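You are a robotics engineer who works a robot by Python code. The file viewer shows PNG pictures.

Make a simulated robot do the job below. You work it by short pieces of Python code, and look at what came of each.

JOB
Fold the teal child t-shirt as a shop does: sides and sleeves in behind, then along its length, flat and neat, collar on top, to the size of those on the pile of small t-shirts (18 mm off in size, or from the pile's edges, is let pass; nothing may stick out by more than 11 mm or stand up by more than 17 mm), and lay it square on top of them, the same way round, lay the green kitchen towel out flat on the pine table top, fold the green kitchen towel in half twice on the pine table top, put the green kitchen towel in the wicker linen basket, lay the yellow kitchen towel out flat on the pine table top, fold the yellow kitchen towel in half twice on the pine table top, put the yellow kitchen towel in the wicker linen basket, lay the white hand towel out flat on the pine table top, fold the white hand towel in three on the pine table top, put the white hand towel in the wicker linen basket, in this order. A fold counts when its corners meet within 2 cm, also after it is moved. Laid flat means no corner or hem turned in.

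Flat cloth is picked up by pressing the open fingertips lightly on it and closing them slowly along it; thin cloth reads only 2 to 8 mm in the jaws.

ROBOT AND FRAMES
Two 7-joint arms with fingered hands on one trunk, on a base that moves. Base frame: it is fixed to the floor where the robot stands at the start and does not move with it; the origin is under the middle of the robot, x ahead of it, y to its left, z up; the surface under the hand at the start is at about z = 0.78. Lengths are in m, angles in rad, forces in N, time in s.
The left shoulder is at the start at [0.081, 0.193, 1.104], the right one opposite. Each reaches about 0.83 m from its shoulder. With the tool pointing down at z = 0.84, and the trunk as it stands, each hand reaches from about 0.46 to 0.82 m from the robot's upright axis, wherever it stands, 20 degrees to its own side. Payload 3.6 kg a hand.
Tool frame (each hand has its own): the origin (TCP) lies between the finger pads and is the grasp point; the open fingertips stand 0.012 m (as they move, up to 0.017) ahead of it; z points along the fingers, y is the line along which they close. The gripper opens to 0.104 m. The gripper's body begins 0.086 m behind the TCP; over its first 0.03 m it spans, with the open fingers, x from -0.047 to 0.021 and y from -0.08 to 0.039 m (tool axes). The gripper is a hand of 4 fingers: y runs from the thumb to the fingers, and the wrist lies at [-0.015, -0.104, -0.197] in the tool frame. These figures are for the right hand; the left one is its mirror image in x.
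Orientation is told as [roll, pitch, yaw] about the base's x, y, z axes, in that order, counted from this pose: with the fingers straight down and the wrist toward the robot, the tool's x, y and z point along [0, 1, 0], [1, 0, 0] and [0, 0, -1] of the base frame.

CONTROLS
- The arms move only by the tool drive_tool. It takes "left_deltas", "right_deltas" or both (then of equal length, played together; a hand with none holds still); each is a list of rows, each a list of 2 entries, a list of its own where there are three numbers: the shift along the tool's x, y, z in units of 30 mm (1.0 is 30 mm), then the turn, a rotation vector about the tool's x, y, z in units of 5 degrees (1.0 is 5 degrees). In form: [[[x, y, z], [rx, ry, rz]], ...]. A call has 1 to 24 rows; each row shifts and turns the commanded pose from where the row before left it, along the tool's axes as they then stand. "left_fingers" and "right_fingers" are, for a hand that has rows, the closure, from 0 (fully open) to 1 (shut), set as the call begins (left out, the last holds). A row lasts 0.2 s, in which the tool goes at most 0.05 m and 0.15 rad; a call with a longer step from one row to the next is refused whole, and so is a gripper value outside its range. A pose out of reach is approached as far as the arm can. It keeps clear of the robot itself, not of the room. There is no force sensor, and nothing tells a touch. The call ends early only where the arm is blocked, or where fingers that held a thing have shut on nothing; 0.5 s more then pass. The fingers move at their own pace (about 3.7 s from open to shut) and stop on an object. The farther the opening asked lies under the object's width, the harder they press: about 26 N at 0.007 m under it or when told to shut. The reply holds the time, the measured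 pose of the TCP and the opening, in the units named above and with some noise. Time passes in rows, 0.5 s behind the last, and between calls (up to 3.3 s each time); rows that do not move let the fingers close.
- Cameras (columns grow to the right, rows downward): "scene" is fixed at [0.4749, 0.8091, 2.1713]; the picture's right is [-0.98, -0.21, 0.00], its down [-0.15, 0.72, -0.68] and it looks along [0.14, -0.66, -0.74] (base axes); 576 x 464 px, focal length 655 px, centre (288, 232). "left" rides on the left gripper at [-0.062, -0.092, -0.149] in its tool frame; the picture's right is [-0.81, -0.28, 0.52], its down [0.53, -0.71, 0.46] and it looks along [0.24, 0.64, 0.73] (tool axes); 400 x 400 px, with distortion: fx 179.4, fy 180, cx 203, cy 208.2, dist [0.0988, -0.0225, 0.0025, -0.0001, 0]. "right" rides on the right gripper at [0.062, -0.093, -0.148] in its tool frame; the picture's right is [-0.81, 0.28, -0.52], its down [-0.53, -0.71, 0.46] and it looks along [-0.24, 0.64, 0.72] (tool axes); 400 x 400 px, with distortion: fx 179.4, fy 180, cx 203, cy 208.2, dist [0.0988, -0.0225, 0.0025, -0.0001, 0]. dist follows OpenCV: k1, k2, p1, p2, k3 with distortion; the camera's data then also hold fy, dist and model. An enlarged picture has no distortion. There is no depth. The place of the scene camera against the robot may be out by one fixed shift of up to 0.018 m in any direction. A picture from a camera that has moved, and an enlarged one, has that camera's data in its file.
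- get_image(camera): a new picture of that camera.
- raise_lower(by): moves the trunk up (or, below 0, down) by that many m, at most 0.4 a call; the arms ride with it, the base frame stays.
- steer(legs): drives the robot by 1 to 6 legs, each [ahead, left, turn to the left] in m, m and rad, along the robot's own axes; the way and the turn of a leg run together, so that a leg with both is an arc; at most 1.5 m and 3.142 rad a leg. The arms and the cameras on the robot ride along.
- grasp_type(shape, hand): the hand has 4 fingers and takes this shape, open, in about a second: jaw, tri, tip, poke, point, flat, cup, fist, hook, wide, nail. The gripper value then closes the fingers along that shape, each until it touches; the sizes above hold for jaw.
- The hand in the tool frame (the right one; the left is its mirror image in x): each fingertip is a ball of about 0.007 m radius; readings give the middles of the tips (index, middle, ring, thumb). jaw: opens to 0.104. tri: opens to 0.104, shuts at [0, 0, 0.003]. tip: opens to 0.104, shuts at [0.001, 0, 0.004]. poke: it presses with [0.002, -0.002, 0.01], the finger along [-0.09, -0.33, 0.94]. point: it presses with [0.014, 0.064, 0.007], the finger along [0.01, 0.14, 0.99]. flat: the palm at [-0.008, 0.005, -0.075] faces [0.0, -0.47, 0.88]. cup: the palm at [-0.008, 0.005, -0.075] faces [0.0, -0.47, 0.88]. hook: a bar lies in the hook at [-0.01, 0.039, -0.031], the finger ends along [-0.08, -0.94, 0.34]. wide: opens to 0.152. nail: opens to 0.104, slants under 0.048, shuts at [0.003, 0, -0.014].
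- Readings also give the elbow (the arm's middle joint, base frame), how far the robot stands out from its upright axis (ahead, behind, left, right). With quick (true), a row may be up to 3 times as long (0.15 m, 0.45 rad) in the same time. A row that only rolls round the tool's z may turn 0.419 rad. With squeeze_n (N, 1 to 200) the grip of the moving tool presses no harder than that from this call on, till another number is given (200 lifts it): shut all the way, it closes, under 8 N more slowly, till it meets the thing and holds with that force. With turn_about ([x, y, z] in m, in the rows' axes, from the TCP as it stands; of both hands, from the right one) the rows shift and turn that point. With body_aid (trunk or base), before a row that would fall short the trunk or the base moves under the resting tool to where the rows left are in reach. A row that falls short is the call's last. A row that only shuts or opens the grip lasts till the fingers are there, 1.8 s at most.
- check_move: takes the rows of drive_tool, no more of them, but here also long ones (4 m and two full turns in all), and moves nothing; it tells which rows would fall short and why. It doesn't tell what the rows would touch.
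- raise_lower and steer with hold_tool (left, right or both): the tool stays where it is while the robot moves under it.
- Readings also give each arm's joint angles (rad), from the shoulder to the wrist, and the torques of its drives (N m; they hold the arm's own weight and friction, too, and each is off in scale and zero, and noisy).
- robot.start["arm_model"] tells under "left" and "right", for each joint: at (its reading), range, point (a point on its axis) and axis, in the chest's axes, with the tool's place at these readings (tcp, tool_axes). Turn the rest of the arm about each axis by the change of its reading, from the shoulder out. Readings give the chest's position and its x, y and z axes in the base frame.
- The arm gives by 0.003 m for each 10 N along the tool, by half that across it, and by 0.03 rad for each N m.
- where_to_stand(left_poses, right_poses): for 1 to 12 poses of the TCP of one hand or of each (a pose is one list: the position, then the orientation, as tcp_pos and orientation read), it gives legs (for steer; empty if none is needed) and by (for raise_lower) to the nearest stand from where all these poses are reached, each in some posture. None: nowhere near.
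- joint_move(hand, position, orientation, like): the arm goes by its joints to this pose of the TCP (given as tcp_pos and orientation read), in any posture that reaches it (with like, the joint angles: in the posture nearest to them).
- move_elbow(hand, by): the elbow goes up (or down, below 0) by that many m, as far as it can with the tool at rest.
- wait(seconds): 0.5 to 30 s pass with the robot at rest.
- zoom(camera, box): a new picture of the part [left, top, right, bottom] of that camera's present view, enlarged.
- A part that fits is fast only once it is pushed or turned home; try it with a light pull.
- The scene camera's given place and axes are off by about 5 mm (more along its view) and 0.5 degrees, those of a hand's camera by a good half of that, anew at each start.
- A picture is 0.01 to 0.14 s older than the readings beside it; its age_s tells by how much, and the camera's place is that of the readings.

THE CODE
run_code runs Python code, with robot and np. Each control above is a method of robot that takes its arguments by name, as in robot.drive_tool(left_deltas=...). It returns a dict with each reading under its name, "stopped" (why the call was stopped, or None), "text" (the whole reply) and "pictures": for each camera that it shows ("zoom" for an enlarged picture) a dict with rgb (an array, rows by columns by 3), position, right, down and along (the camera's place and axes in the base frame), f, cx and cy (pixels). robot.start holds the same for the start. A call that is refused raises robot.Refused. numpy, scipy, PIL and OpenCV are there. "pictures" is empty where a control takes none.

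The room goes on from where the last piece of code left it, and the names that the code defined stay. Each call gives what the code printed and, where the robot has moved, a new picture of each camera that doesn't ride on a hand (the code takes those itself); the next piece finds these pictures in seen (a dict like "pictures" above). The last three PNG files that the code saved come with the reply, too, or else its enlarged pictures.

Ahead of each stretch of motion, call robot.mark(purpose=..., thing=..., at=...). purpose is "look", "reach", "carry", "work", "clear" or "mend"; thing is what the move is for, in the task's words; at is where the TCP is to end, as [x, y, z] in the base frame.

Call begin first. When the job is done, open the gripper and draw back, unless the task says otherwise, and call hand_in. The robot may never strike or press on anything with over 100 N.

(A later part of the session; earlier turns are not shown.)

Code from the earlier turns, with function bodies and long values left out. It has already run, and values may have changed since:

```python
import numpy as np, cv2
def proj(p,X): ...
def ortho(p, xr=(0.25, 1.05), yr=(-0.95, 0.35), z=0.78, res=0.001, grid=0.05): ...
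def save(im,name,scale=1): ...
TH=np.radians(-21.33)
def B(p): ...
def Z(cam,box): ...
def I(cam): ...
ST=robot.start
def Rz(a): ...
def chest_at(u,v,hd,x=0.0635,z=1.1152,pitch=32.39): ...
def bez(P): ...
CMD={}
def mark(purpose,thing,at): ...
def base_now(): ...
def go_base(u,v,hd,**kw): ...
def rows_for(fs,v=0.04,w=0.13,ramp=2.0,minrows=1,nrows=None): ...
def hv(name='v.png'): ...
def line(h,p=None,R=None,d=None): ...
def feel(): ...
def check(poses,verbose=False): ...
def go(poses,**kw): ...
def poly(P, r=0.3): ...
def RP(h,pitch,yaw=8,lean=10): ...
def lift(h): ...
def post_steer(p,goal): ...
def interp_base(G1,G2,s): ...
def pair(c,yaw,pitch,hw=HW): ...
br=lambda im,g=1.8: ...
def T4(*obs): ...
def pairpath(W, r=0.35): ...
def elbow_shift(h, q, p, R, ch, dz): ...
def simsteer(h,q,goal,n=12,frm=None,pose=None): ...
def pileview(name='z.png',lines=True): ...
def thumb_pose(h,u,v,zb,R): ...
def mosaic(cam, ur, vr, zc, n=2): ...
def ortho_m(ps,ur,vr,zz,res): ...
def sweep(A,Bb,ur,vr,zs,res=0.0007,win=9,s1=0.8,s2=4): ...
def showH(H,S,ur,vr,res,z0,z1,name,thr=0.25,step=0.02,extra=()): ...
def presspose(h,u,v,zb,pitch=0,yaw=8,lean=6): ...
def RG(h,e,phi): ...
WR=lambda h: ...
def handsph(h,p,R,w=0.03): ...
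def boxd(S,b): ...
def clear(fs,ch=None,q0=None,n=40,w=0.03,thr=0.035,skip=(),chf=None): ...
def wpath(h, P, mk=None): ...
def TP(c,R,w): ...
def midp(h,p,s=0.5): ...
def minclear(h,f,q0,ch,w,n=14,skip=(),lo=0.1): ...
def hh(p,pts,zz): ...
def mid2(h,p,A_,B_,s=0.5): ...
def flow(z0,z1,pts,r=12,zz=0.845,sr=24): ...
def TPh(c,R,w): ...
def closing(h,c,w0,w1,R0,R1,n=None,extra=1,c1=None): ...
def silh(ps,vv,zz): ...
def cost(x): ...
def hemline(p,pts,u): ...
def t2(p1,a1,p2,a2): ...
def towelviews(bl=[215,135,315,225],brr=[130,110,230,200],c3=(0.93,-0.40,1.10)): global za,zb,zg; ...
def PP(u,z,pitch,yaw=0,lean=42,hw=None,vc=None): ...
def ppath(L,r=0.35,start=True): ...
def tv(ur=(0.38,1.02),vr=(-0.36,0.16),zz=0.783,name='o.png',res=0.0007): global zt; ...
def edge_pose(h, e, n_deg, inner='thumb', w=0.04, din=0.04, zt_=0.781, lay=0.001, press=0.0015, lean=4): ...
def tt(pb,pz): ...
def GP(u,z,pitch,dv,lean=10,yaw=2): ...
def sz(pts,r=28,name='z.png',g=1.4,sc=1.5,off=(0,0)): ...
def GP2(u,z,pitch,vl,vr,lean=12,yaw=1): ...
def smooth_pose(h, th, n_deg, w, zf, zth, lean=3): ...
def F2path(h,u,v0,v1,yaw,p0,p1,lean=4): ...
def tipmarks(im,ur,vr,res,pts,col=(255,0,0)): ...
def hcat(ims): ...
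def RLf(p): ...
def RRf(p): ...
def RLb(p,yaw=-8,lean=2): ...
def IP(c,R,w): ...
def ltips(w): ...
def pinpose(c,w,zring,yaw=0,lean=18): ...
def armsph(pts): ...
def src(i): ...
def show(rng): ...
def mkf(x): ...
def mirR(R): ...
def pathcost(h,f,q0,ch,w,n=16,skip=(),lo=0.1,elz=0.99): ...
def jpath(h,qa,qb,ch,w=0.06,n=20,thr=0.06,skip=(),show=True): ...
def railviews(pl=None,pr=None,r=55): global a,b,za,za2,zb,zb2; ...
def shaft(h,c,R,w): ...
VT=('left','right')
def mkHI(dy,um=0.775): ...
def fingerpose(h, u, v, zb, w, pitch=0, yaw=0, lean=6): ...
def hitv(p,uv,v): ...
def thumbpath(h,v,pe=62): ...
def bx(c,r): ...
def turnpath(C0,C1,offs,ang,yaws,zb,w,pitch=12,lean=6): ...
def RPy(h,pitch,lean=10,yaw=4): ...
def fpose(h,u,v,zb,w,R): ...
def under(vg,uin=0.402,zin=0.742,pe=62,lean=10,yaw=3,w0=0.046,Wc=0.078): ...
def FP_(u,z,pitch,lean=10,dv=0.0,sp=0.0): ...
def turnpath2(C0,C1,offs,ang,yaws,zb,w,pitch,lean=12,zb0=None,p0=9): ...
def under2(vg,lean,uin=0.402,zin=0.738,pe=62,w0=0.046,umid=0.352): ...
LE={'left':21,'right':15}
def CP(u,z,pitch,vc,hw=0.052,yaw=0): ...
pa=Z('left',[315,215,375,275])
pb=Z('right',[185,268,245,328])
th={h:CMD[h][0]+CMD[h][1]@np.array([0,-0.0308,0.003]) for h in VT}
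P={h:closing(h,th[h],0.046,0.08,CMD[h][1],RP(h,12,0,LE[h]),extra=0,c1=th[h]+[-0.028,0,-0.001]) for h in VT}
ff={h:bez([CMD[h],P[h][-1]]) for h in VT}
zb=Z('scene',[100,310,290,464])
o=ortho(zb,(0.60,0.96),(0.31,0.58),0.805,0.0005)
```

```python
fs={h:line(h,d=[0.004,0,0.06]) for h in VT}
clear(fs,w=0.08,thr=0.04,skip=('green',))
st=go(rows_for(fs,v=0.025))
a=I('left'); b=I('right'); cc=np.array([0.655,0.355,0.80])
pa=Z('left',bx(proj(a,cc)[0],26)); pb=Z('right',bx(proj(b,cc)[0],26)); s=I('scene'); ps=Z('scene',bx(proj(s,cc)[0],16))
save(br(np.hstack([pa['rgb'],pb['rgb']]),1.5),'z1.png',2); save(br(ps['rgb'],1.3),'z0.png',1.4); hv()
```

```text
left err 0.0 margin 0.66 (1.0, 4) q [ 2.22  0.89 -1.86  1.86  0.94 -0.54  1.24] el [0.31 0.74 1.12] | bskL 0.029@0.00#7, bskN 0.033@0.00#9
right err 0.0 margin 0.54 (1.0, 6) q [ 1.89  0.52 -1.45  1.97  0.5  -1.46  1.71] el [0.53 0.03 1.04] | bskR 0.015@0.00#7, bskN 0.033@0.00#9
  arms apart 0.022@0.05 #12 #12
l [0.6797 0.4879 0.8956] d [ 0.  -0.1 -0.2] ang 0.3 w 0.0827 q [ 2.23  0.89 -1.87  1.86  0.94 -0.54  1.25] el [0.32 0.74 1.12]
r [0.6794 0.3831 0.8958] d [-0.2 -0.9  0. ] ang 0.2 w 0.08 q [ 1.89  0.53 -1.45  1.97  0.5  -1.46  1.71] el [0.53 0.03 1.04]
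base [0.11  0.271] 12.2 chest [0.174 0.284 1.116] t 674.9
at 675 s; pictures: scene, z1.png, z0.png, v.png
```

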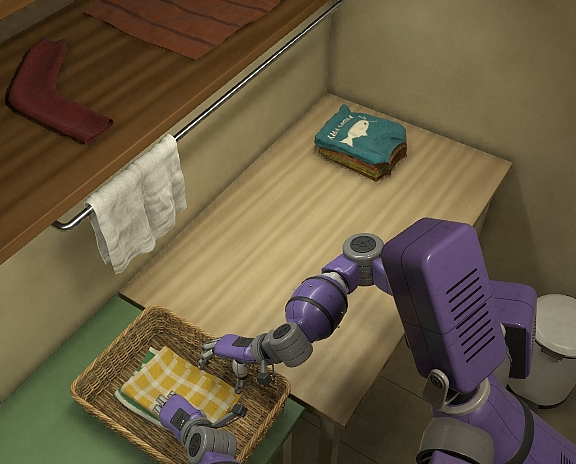

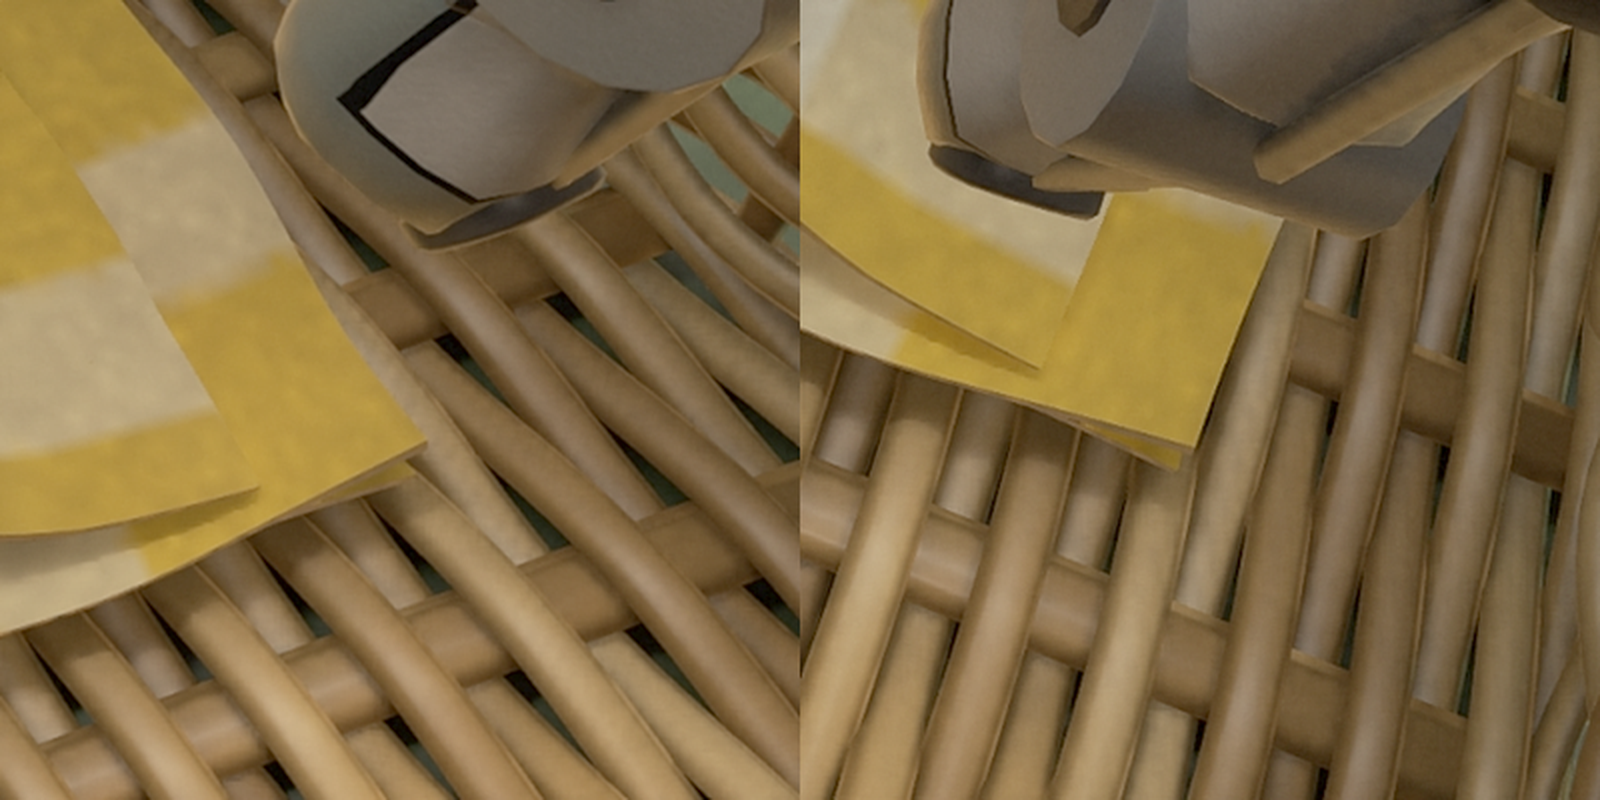

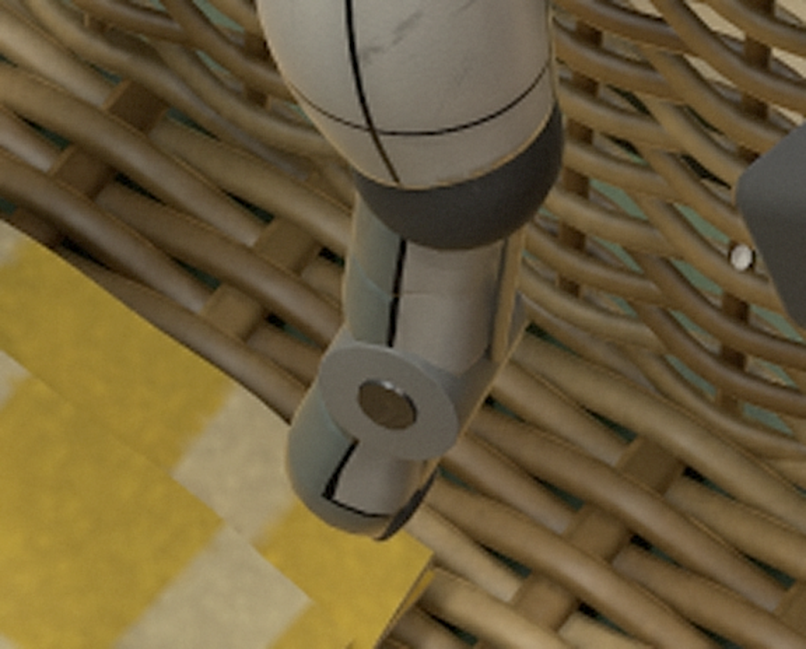

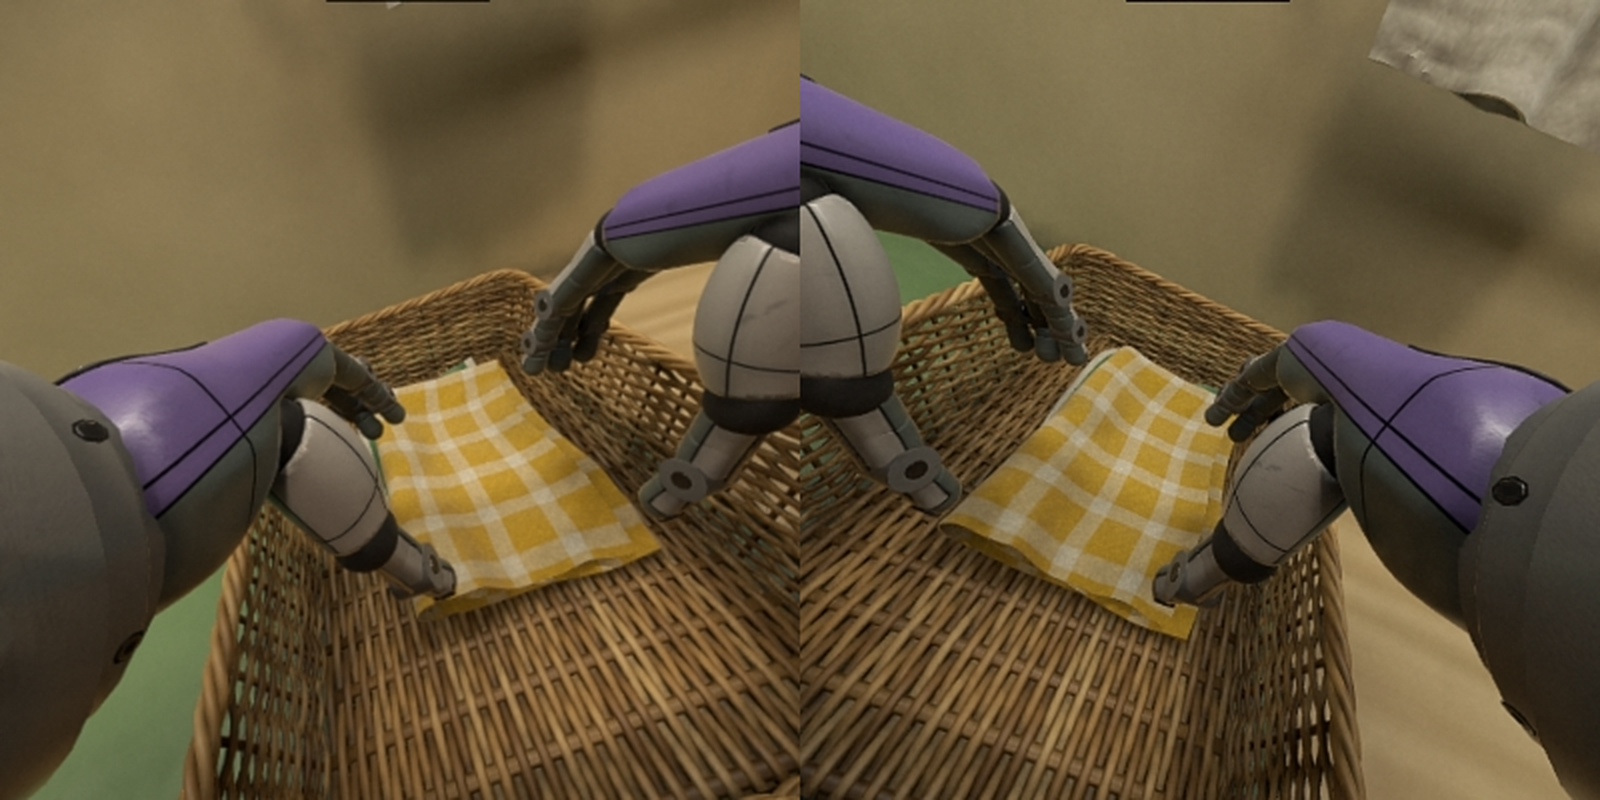

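```python
for nm,x,y in [('top',(258,487),(1039-800,370)),('third',(428,441),(1196-800,446)),('low',(415,470),(1179-800,469))]:
    print(nm,T4((pa,(x[0]/2,x[1]/2)),(pb,(y[0]/2,y[1]/2))))
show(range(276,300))
```

```text
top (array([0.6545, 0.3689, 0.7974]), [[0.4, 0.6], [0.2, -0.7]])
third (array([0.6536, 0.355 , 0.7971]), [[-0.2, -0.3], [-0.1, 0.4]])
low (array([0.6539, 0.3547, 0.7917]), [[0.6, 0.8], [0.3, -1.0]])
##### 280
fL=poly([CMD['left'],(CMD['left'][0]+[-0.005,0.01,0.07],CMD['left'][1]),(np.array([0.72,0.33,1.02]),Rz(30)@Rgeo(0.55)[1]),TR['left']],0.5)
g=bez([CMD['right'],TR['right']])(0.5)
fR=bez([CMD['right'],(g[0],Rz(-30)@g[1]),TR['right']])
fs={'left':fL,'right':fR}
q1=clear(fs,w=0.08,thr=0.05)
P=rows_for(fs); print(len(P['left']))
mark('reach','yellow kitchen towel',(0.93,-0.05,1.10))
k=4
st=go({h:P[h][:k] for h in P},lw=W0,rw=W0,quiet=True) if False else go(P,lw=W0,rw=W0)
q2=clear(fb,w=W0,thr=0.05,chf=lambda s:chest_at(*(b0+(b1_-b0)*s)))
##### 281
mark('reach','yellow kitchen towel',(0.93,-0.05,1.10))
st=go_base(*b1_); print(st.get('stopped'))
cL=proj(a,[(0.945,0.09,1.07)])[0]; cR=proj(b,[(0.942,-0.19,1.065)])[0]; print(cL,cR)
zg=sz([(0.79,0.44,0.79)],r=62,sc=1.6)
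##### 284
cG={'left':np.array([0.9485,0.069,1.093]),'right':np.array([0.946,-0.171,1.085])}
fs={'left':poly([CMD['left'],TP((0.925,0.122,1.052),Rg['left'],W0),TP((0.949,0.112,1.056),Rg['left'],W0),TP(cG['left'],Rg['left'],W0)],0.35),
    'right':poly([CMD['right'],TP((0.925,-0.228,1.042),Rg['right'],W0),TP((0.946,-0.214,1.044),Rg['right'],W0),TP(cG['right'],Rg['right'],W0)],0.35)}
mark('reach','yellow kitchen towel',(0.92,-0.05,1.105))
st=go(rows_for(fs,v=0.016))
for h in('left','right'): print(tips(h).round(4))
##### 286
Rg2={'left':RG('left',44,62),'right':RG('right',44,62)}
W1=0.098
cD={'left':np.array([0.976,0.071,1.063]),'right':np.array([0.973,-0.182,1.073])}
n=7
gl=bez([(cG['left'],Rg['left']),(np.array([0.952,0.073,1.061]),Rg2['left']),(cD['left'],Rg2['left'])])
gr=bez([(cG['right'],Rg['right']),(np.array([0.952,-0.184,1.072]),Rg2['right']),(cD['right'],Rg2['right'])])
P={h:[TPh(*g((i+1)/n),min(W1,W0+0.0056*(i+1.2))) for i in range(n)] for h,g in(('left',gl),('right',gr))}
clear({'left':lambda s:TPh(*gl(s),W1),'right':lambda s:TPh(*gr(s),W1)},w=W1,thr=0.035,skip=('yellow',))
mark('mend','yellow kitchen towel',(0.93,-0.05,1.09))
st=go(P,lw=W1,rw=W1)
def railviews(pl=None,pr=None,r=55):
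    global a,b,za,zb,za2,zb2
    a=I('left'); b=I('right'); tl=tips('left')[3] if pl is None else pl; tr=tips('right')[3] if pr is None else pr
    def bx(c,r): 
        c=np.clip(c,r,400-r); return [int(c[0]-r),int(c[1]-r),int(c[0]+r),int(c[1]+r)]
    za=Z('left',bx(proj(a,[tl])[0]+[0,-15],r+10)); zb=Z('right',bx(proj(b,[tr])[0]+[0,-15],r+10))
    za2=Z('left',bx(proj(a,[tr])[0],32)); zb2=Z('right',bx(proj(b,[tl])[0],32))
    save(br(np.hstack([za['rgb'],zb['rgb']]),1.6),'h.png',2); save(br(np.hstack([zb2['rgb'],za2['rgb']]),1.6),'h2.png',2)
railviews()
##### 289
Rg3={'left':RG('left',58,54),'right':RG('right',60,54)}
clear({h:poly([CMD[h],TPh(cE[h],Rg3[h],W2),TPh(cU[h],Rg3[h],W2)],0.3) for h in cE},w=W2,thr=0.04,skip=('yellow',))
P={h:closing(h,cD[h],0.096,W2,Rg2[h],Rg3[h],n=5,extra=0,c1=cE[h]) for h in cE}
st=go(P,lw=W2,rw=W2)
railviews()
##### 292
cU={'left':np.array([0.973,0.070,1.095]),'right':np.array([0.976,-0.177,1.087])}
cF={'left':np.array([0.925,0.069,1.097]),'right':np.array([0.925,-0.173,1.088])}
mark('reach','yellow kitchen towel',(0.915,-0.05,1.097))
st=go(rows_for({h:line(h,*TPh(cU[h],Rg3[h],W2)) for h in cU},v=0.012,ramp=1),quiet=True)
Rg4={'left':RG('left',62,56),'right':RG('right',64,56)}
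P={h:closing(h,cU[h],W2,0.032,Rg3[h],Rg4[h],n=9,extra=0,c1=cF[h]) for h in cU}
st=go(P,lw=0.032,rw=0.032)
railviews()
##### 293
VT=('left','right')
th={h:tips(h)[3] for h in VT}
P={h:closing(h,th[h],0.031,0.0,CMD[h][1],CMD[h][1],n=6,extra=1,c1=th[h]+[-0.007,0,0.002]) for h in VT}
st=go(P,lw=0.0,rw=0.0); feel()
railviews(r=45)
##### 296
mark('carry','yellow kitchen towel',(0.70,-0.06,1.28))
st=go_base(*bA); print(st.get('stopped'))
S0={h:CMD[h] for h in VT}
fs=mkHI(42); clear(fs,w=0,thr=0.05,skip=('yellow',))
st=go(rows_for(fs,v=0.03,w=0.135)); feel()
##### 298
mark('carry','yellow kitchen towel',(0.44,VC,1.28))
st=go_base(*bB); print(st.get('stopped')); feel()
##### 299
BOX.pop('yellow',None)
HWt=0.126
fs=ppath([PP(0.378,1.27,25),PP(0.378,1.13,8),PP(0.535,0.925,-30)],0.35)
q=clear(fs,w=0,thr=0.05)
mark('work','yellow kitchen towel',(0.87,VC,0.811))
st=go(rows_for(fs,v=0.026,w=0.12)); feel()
at 675 s; pictures: none, as the robot has not moved
```

```python
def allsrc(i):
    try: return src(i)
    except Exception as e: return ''
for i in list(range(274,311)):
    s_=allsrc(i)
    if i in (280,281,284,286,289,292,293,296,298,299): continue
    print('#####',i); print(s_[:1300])
```

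```text
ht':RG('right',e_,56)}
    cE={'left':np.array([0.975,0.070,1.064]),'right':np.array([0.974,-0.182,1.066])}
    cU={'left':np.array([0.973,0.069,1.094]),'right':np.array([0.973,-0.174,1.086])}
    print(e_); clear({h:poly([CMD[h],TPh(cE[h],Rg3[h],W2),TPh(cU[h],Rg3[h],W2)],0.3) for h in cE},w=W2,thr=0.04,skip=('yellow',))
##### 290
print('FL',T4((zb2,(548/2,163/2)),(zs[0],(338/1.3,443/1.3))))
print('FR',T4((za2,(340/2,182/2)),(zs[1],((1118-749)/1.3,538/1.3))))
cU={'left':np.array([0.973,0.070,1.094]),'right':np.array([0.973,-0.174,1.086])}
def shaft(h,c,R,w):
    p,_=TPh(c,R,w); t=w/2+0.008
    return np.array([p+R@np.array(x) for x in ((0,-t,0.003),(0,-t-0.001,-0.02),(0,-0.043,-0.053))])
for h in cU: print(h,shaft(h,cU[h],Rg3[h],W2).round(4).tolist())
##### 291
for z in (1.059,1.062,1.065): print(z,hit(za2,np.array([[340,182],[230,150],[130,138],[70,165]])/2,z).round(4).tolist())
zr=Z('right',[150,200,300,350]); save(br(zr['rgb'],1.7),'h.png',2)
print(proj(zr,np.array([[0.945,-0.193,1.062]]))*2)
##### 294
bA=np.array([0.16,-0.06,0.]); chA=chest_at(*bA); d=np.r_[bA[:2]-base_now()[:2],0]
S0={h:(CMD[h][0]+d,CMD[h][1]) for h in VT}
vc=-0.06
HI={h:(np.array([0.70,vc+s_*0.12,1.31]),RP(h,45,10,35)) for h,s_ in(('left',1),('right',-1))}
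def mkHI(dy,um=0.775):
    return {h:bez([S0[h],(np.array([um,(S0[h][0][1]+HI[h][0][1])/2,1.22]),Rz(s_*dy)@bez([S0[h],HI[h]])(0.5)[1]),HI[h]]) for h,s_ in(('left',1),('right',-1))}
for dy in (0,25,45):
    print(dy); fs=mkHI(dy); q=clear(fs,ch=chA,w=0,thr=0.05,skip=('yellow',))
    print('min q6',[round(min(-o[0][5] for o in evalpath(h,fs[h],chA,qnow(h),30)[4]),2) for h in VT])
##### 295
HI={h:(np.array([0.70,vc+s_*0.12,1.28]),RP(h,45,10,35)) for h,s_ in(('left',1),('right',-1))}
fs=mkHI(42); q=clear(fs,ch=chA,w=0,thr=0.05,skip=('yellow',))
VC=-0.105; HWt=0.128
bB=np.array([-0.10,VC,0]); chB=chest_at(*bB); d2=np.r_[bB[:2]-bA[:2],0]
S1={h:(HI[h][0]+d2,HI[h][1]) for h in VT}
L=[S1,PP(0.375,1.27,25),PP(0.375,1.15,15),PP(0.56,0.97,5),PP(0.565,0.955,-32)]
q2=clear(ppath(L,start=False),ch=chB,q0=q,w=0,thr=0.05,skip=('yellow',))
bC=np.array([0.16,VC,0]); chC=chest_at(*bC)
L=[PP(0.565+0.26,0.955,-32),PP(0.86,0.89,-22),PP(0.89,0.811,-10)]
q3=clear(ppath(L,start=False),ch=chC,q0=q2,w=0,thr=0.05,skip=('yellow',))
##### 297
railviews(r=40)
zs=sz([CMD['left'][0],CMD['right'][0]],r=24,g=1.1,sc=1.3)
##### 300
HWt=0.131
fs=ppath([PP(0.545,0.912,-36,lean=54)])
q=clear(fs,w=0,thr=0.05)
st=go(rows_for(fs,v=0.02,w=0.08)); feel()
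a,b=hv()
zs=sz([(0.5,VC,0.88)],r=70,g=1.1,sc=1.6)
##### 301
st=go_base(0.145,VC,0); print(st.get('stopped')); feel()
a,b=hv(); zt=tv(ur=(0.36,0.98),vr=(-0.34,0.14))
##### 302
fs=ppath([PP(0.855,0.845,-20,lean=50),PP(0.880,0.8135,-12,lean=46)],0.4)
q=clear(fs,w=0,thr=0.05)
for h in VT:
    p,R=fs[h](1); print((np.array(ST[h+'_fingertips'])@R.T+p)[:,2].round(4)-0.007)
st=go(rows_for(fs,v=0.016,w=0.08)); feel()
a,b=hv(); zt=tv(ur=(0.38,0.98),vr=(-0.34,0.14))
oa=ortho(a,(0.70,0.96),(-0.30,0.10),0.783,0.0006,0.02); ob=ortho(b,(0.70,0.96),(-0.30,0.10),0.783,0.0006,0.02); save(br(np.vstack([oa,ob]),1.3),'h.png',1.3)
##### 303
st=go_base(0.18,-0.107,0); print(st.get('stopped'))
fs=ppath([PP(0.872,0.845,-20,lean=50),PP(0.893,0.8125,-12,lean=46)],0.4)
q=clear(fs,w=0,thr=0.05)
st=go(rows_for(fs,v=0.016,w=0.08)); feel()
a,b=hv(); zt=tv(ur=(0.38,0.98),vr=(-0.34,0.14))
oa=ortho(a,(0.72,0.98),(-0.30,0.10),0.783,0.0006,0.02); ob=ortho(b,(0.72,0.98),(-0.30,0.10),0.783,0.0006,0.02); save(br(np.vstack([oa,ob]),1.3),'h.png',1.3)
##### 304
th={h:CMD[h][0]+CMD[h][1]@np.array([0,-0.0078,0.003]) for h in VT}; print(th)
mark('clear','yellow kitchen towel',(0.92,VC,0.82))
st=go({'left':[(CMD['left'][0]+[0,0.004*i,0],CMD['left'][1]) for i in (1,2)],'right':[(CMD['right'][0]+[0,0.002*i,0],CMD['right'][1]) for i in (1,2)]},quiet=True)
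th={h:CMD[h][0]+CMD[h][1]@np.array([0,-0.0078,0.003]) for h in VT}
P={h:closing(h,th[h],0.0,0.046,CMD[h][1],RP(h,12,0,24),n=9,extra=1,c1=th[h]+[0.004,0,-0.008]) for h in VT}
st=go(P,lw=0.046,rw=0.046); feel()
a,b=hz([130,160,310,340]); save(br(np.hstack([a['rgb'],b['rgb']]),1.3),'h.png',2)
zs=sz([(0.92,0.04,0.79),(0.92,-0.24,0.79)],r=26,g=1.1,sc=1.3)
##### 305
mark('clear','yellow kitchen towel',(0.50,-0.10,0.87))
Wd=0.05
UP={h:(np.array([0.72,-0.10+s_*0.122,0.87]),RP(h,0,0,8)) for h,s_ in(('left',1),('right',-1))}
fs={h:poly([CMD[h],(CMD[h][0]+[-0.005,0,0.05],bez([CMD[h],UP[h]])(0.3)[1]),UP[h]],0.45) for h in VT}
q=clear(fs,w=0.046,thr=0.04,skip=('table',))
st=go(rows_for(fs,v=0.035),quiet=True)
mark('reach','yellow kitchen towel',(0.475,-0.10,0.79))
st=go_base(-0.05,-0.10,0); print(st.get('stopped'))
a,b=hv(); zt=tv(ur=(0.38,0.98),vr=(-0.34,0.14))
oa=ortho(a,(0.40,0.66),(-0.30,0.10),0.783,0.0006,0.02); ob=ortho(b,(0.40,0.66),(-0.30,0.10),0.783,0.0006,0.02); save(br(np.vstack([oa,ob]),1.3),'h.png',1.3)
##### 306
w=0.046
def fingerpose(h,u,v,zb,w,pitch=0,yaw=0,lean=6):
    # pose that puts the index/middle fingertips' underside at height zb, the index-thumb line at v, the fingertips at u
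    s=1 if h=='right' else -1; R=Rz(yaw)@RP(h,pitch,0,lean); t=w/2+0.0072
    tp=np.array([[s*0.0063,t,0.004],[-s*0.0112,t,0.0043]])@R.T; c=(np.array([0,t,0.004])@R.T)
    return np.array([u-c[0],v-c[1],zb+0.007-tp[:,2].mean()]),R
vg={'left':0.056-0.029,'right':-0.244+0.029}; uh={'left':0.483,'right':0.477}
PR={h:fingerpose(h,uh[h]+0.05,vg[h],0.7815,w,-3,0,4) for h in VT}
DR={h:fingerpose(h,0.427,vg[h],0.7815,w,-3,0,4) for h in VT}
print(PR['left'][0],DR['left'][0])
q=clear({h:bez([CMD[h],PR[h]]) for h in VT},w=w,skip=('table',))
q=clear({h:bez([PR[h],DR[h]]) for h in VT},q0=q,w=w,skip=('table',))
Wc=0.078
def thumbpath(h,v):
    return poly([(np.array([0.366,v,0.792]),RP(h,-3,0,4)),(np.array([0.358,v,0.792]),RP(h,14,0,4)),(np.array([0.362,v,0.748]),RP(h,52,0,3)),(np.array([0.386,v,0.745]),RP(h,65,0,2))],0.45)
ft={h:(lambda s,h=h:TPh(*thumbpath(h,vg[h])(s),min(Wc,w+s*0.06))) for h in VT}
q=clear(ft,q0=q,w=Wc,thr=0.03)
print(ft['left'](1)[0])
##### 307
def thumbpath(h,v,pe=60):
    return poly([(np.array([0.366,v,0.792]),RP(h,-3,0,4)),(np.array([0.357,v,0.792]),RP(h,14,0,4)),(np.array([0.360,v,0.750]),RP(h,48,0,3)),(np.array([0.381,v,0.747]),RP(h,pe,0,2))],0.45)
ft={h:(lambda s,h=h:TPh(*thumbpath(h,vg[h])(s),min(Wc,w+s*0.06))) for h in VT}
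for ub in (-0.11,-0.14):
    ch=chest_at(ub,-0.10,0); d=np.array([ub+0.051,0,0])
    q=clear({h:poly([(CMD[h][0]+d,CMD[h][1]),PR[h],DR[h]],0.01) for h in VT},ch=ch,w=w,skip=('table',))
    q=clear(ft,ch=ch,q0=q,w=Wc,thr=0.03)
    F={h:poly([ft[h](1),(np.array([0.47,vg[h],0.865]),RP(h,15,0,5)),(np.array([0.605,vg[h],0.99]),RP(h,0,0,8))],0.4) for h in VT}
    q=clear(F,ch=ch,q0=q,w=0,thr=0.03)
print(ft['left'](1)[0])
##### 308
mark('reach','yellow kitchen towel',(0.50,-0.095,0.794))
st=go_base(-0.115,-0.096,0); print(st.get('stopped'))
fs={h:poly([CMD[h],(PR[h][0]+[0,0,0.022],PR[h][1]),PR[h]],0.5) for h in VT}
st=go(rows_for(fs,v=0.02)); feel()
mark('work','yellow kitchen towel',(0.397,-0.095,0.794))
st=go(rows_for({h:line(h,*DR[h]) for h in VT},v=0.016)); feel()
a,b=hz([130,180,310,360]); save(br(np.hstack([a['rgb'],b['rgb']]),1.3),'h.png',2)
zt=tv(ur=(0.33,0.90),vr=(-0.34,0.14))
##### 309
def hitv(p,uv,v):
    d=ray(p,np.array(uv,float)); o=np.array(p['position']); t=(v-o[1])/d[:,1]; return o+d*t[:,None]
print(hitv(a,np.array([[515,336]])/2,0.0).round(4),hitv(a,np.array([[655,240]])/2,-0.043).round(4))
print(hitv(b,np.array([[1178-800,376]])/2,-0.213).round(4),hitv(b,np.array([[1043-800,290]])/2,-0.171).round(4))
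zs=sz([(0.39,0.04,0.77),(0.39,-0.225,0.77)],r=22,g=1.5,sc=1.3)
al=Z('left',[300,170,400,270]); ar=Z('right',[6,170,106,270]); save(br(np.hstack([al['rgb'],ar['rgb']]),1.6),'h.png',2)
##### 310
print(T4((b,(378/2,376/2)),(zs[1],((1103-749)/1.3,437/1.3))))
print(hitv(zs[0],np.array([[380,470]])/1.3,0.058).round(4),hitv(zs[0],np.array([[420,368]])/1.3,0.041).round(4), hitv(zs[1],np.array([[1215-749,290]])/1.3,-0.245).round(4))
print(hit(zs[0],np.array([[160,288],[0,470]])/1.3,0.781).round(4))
at 675 s; pictures: none, as the robot has not moved
```

```python
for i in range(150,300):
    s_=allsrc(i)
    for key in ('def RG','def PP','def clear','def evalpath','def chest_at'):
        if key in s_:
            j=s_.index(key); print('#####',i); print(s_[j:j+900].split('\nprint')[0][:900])
print(RG('right',60,54).round(2).T)
```

```text
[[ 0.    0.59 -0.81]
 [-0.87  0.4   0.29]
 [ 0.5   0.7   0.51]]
at 675 s; pictures: none, as the robot has not moved
```

```python
from scipy.spatial.transform import Rotation as Ro
R00=np.array([[0,1,0],[1,0,0],[0,0,-1.]]).T
RT=Ro.from_euler('z',TH,degrees=True).as_matrix() if abs(TH)>2 else Ro.from_euler('z',TH).as_matrix()
def pose6(p,R):
    Rb=RT@R; e=Ro.from_matrix(Rb@R00.T).as_euler('xyz'); return [float(x) for x in np.r_[B(np.array(p)),e]]
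print(np.round(pose6(*CMD['left']),3),ST['left_tcp_pos'],ST['left_orientation'])
for e_ in (60,50,44):
    Lp=[pose6(*TPh(np.array([0.975,0.372,z]),RG('left',e_,54),0.08)) for z in (1.07,1.11)]
    Rp=[pose6(*TPh(np.array([0.975,0.180,z]),RG('right',e_,54),0.08)) for z in (1.07,1.11)]
    r=robot.where_to_stand(left_poses=Lp,right_poses=Rp); print(e_,r['text'][:400])
```

```text
[ 0.811  0.207  0.896 -0.367 -0.209 -0.372] [0.8106, 0.2073, 0.8956] [-0.367, -0.206, -0.368]
60 legs: None
by: None
50 legs: [[0.3, 0.225, 0.0], [0.0, 0.0, -0.262]]
by: -0.1
44 legs: [[0.3, 0.225, 0.0], [0.0, 0.0, -0.262]]
by: -0.1
at 675 s; pictures: scene
```

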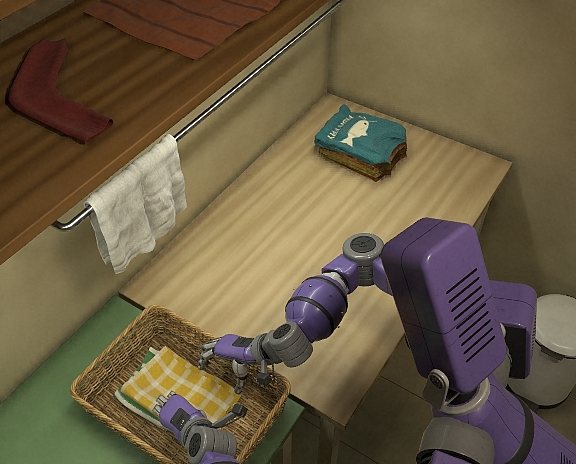

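```python
bW=np.array([0.315,-0.05,0.]); b0=base_now()
def frombase(p,R,bfrom,bto):
    d=Rz(bto[2]-bfrom[2]); return np.r_[bto[:2],0]+d@(np.array(p)-np.r_[bfrom[:2],0]), d@R
Rg={'left':RG('left',58,54),'right':RG('right',58,54)}
WP={'right':(np.array([0.905,0.04,1.21]),Rg['right']),'left':(np.array([0.81,0.14,1.09]),Rg['left'])}
TR={h:frombase(*WP[h],bW,b0) for h in VT}
print({h:TR[h][0].round(3) for h in VT})
res=[]
for dyL in (25,40):
  for dyR in (-25,-40):
    gl=bez([CMD['left'],TR['left']])(0.55); gr=bez([CMD['right'],TR['right']])(0.5)
    fL=poly([CMD['left'],(CMD['left'][0]+[-0.005,0.02,0.07],CMD['left'][1]),(np.array([0.64,0.57,1.04]),Rz(dyL)@gl[1]),TR['left']],0.5)
    fR=poly([CMD['right'],(CMD['right'][0]+[0.0,-0.01,0.07],CMD['right'][1]),(np.array([0.70,0.38,1.09]),Rz(dyR)@gr[1]),TR['right']],0.5)
    print(dyL,dyR); fs={'left':fL,'right':fR}; q1=clear(fs,w=0.08,thr=0.05)
```

```text
{'left': array([0.554, 0.561, 1.09 ]), 'right': array([0.668, 0.483, 1.21 ])}
25 -25
left err 0.0 margin 0.24 (0.65, 4) q [ 1.86  1.18 -1.64  1.61 -2.56 -1.5   2.62] el [0.23 0.78 1.06] | bskL 0.040@0.90#12, bskN 0.037@0.90#12
right err 0.0 margin 0.29 (0.62, 6) q [ 2.51  0.33 -2.26  1.37 -1.76 -1.35  2.3 ] el [0.53 0.08 1.2 ] | bskR 0.032@0.00#2
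  arms apart 0.022@0.00 #12 #12
25 -40
left err 0.0 margin 0.24 (0.65, 4) q [ 1.86  1.18 -1.64  1.61 -2.56 -1.5   2.62] el [0.23 0.78 1.06] | bskL 0.040@0.90#12, bskN 0.037@0.90#12
right err 0.0 margin 0.03 (1.0, 3) q [ 2.64  0.2  -2.54  1.37 -1.53 -1.54  2.29] el [0.52 0.12 1.23] | bskR 0.032@0.00#2
  arms apart 0.021@0.38 #12 #12
40 -25
left err 0.0 margin 0.18 (0.68, 4) q [ 2.08  1.16 -1.94  1.61 -2.48 -1.55  2.55] el [0.24 0.78 1.09] | bskL 0.037@0.90#12, bskN 0.033@0.90#12
right err 0.0 margin 0.29 (0.62, 6) q [ 2.51  0.33 -2.26  1.37 -1.76 -1.35  2.3 ] el [0.53 0.08 1.2 ] | bskR 0.032@0.00#2
  arms apart 0.015@0.45 #12 #12
40 -40
left err 0.0 margin 0.18 (0.68, 4) q [ 2.08  1.16 -1.94  1.61 -2.48 -1.55  2.55] el [0.24 0.78 1.09] | bskL 0.037@0.90#12, bskN 0.033@0.90#12
right err 0.0 margin 0.03 (1.0, 3) q [ 2.64  0.2  -2.54  1.37 -1.53 -1.54  2.29] el [0.52 0.12 1.23] | bskR 0.032@0.00#2
  arms apart -0.001@0.45 #12 #12
at 675 s; pictures: none, as the robot has not moved
```

```python
gl=bez([CMD['left'],TR['left']])(0.55); gr=bez([CMD['right'],TR['right']])(0.5)
fL=poly([CMD['left'],(CMD['left'][0]+[-0.005,0.02,0.07],CMD['left'][1]),(np.array([0.64,0.575,1.04]),Rz(25)@gl[1]),TR['left']],0.5)
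fR=poly([CMD['right'],(CMD['right'][0]+[0.0,-0.015,0.07],CMD['right'][1]),(np.array([0.70,0.37,1.09]),Rz(-22)@gr[1]),TR['right']],0.5)
fs={'left':fL,'right':fR}; q1=clear(fs,w=0.08,thr=0.05)
bM=np.array([0.11,-0.05,0.])
def bpath(s): return b0+(bM-b0)*min(1,s/0.6) if s<0.6 else bM+(bW-bM)*(s-0.6)/0.4
fb={h:(lambda s,h=h:frombase(*TR[h],b0,bpath(s))) for h in VT}
q2=clear(fb,q0=q1,w=0.08,thr=0.05,chf=lambda s:chest_at(*bpath(s)))
chW=chest_at(*bW)
PIN=TPh(np.array([0.99,0.18,1.225]),Rg['right'],0.08)
f3={'right':poly([WP['right'],TPh(np.array([0.99,0.12,1.225]),Rg['right'],0.08),PIN,(PIN[0]+[0,-0.33,0],PIN[1]),TPh(np.array([0.975,-0.16,1.065]),Rg['right'],0.08)],0.05),'left':bez([WP['left'],WP['left']])}
q3=clear(f3,ch=chW,q0=q2,w=0.08,thr=0.05,skip=('white',))
P=rows_for(fs); print(len(P['left']),check(P))
```

```text
left err 0.0 margin 0.24 (0.65, 4) q [ 1.86  1.18 -1.64  1.61 -2.57 -1.5   2.63] el [0.23 0.78 1.06] | bskL 0.041@0.90#12, bskN 0.037@0.90#12
right err 0.0 margin 0.33 (0.65, 4) q [ 2.47  0.36 -2.18  1.37 -1.82 -1.29  2.32] el [0.53 0.07 1.19] | bskR 0.032@0.00#2
  arms apart 0.022@0.00 #12 #12
left err 0 margin 0.3 (1.0, 5) q [ 1.86  1.18 -1.63  1.6  -2.56 -1.5   2.63] el [0.54 0.42 1.06] | bskR 0.024@0.50#12, bskL 0.024@0.10#12, bskN 0.024@0.10#12
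right err 0 margin 0.39 (1.0, 3) q [ 2.47  0.36 -2.18  1.36 -1.82 -1.29  2.32] el [ 0.68 -0.33  1.19] | 
  arms apart 0.123@0.20 #1 #4
right err 0.0 margin 0.2 (0.45, 2) q [ 2.21  0.55 -2.32  1.05 -2.04 -1.73  2.49] el [ 0.67 -0.39  1.1 ] | rail 0.020@0.30#2
left err 0.0 margin 0.3 (0.0, 5) q [ 1.86  1.18 -1.63  1.6  -2.56 -1.5   2.63] el [0.54 0.42 1.06] | bskR 0.037@0.35#13
  arms apart 0.083@0.45 #3 #12
24 True
at 675 s; pictures: scene
```

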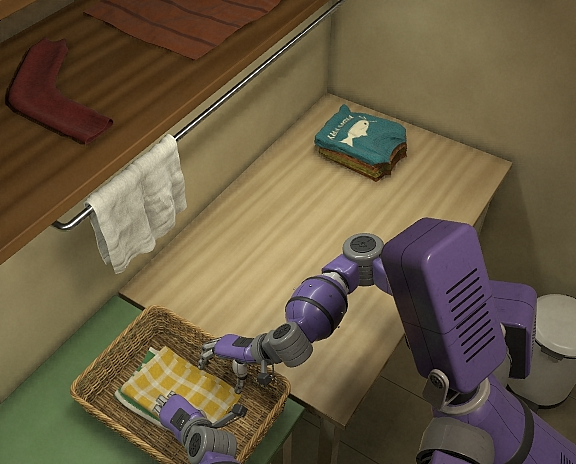

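```python
bW=np.array([0.315,-0.06,0.]); bM=np.array([0.11,-0.06,0.])
WP={'right':(np.array([0.905,0.03,1.21]),Rg['right']),'left':(np.array([0.81,0.135,1.115]),Rg['left'])}
TR={h:frombase(*WP[h],bW,b0) for h in VT}
gl=bez([CMD['left'],TR['left']])(0.55); gr=bez([CMD['right'],TR['right']])(0.5)
fL=poly([CMD['left'],(CMD['left'][0]+[-0.005,0.02,0.07],CMD['left'][1]),(np.array([0.64,0.575,1.055]),Rz(25)@gl[1]),TR['left']],0.5)
fR=poly([CMD['right'],(CMD['right'][0]+[0.0,-0.015,0.07],CMD['right'][1]),(np.array([0.70,0.37,1.09]),Rz(-22)@gr[1]),TR['right']],0.5)
fs={'left':fL,'right':fR}; q1=clear(fs,w=0.08,thr=0.05)
P=rows_for(fs); print(len(P['left']),check(P))
mark('reach','white hand towel',(0.945,0.19,1.24))
st=go(P,lw=0.08,rw=0.08)
fb={h:(lambda s,h=h:frombase(*TR[h],b0,bpath(s))) for h in VT}
q2=clear(fb,w=0.08,thr=0.05,chf=lambda s:chest_at(*bpath(s)))
a1,b1=hv()
```

```text
left err 0.0 margin 0.23 (0.65, 4) q [ 1.9   1.21 -1.61  1.63 -2.55 -1.47  2.68] el [0.22 0.78 1.07] | 
right err 0.0 margin 0.33 (0.65, 4) q [ 2.47  0.36 -2.18  1.37 -1.82 -1.29  2.32] el [0.53 0.07 1.19] | bskR 0.032@0.00#2
  arms apart 0.022@0.00 #12 #12
24 True
l [0.5535 0.5655 1.1149] d [ 0.5 -0.1 -0.1] ang 0.2 w 0.0827 q [ 1.9   1.21 -1.62  1.62 -2.55 -1.48  2.68] el [0.22 0.78 1.07]
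r [0.6677 0.4823 1.2094] d [-0.3 -0.6 -0.6] ang 0.2 w 0.08 q [ 2.46  0.37 -2.17  1.38 -1.84 -1.28  2.32] el [0.53 0.07 1.19]
base [0.11  0.271] 12.2 chest [0.174 0.284 1.117] t 680.1
left err 0 margin 0.31 (0.0, 5) q [ 1.91  1.21 -1.62  1.63 -2.55 -1.47  2.68] el [0.53 0.41 1.07] | bskR 0.049@0.50#12, bskL 0.049@0.12#12, bskN 0.049@0.10#12
right err 0 margin 0.4 (1.0, 3) q [ 2.46  0.36 -2.17  1.36 -1.83 -1.29  2.33] el [ 0.68 -0.34  1.19] | 
  arms apart 0.112@0.35 #1 #4
at 680 s; pictures: scene, v.png
```

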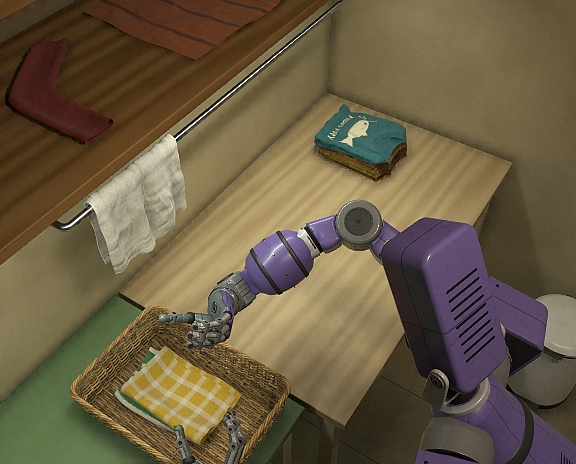

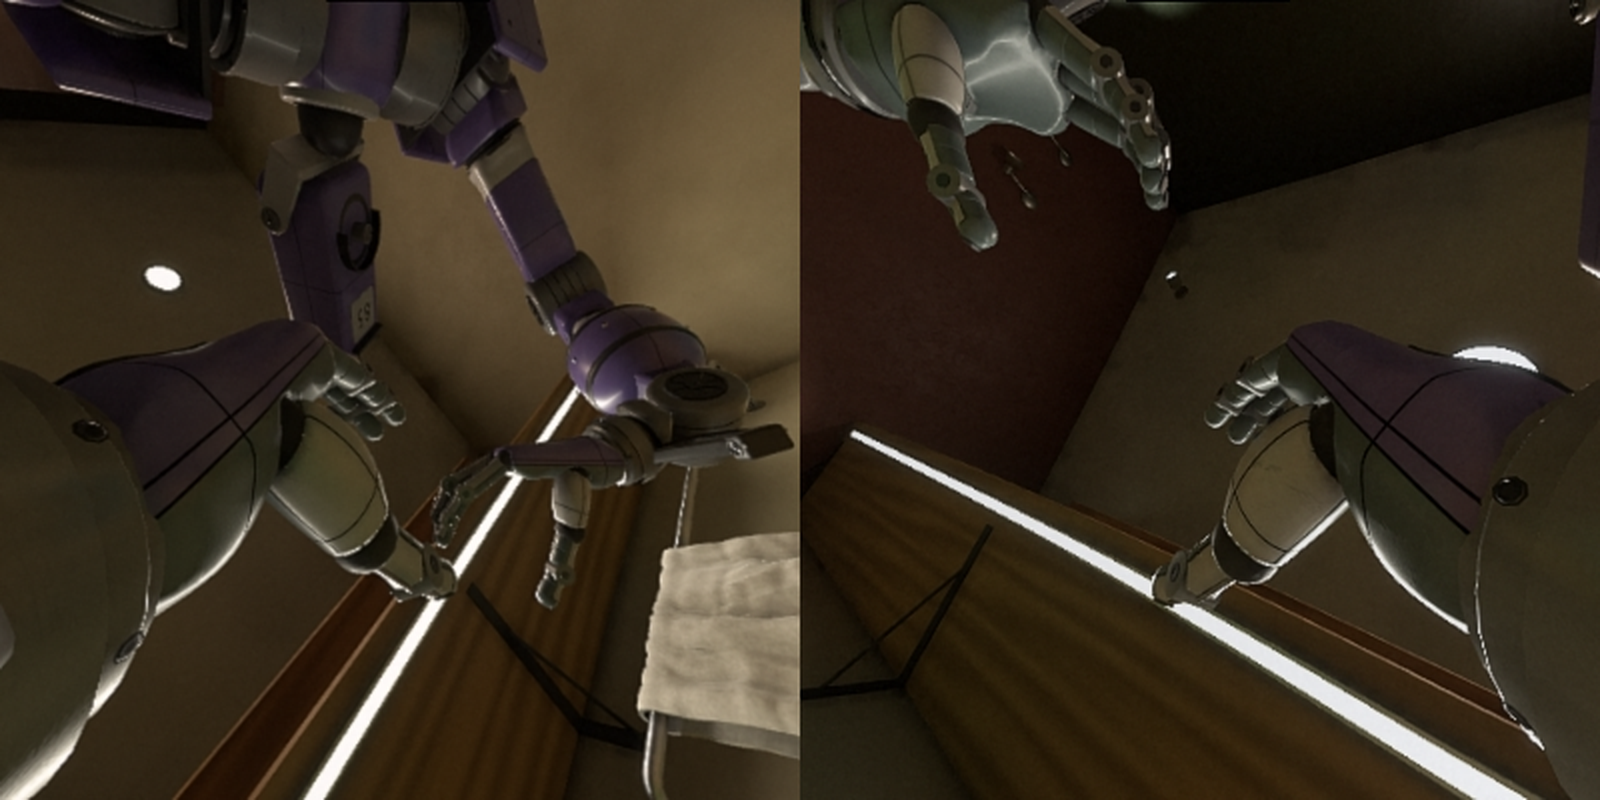

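```python
zk=Z('scene',[100,310,290,464]); o=ortho(zk,(0.60,0.96),(0.31,0.58),0.805,0.0005); save(br(o,1.2),'o.png',1.2)
st=go_base(0.12,-0.06,0); print(st.get('stopped'))
st=go_base(*bW); print(st.get('stopped'))
a,b=hv()
zs=sz([(0.945,0.28,1.19)],r=80,g=1.0,sc=1.7)
```

```text
l [0.6155 0.1311 1.1147] d [0. 0. 0.] ang 0.0 w 0.0827 q [ 1.9   1.21 -1.62  1.63 -2.55 -1.48  2.68] el [0.34 0.41 1.07]
r [0.7104 0.0257 1.2099] d [0. 0. 0.] ang 0.0 w 0.08 q [ 2.46  0.37 -2.17  1.38 -1.83 -1.28  2.31] el [ 0.49 -0.35  1.19]
base [ 0.125 -0.066] -0.2 chest [ 0.186 -0.065  1.117] t 683.9
None
l [0.7998 0.1421 1.1144] d [0. 0. 0.] ang 0.0 w 0.0827 q [ 1.9   1.21 -1.62  1.63 -2.55 -1.47  2.67] el [0.52 0.42 1.07]
r [0.8955 0.0376 1.2095] d [0. 0. 0.] ang 0.0 w 0.08 q [ 2.46  0.37 -2.17  1.38 -1.83 -1.28  2.31] el [ 0.68 -0.34  1.19]
base [ 0.306 -0.057] 0.5 chest [ 0.372 -0.057  1.117] t 685.7
None
at 686 s; pictures: scene, o.png, v.png, z.png
```

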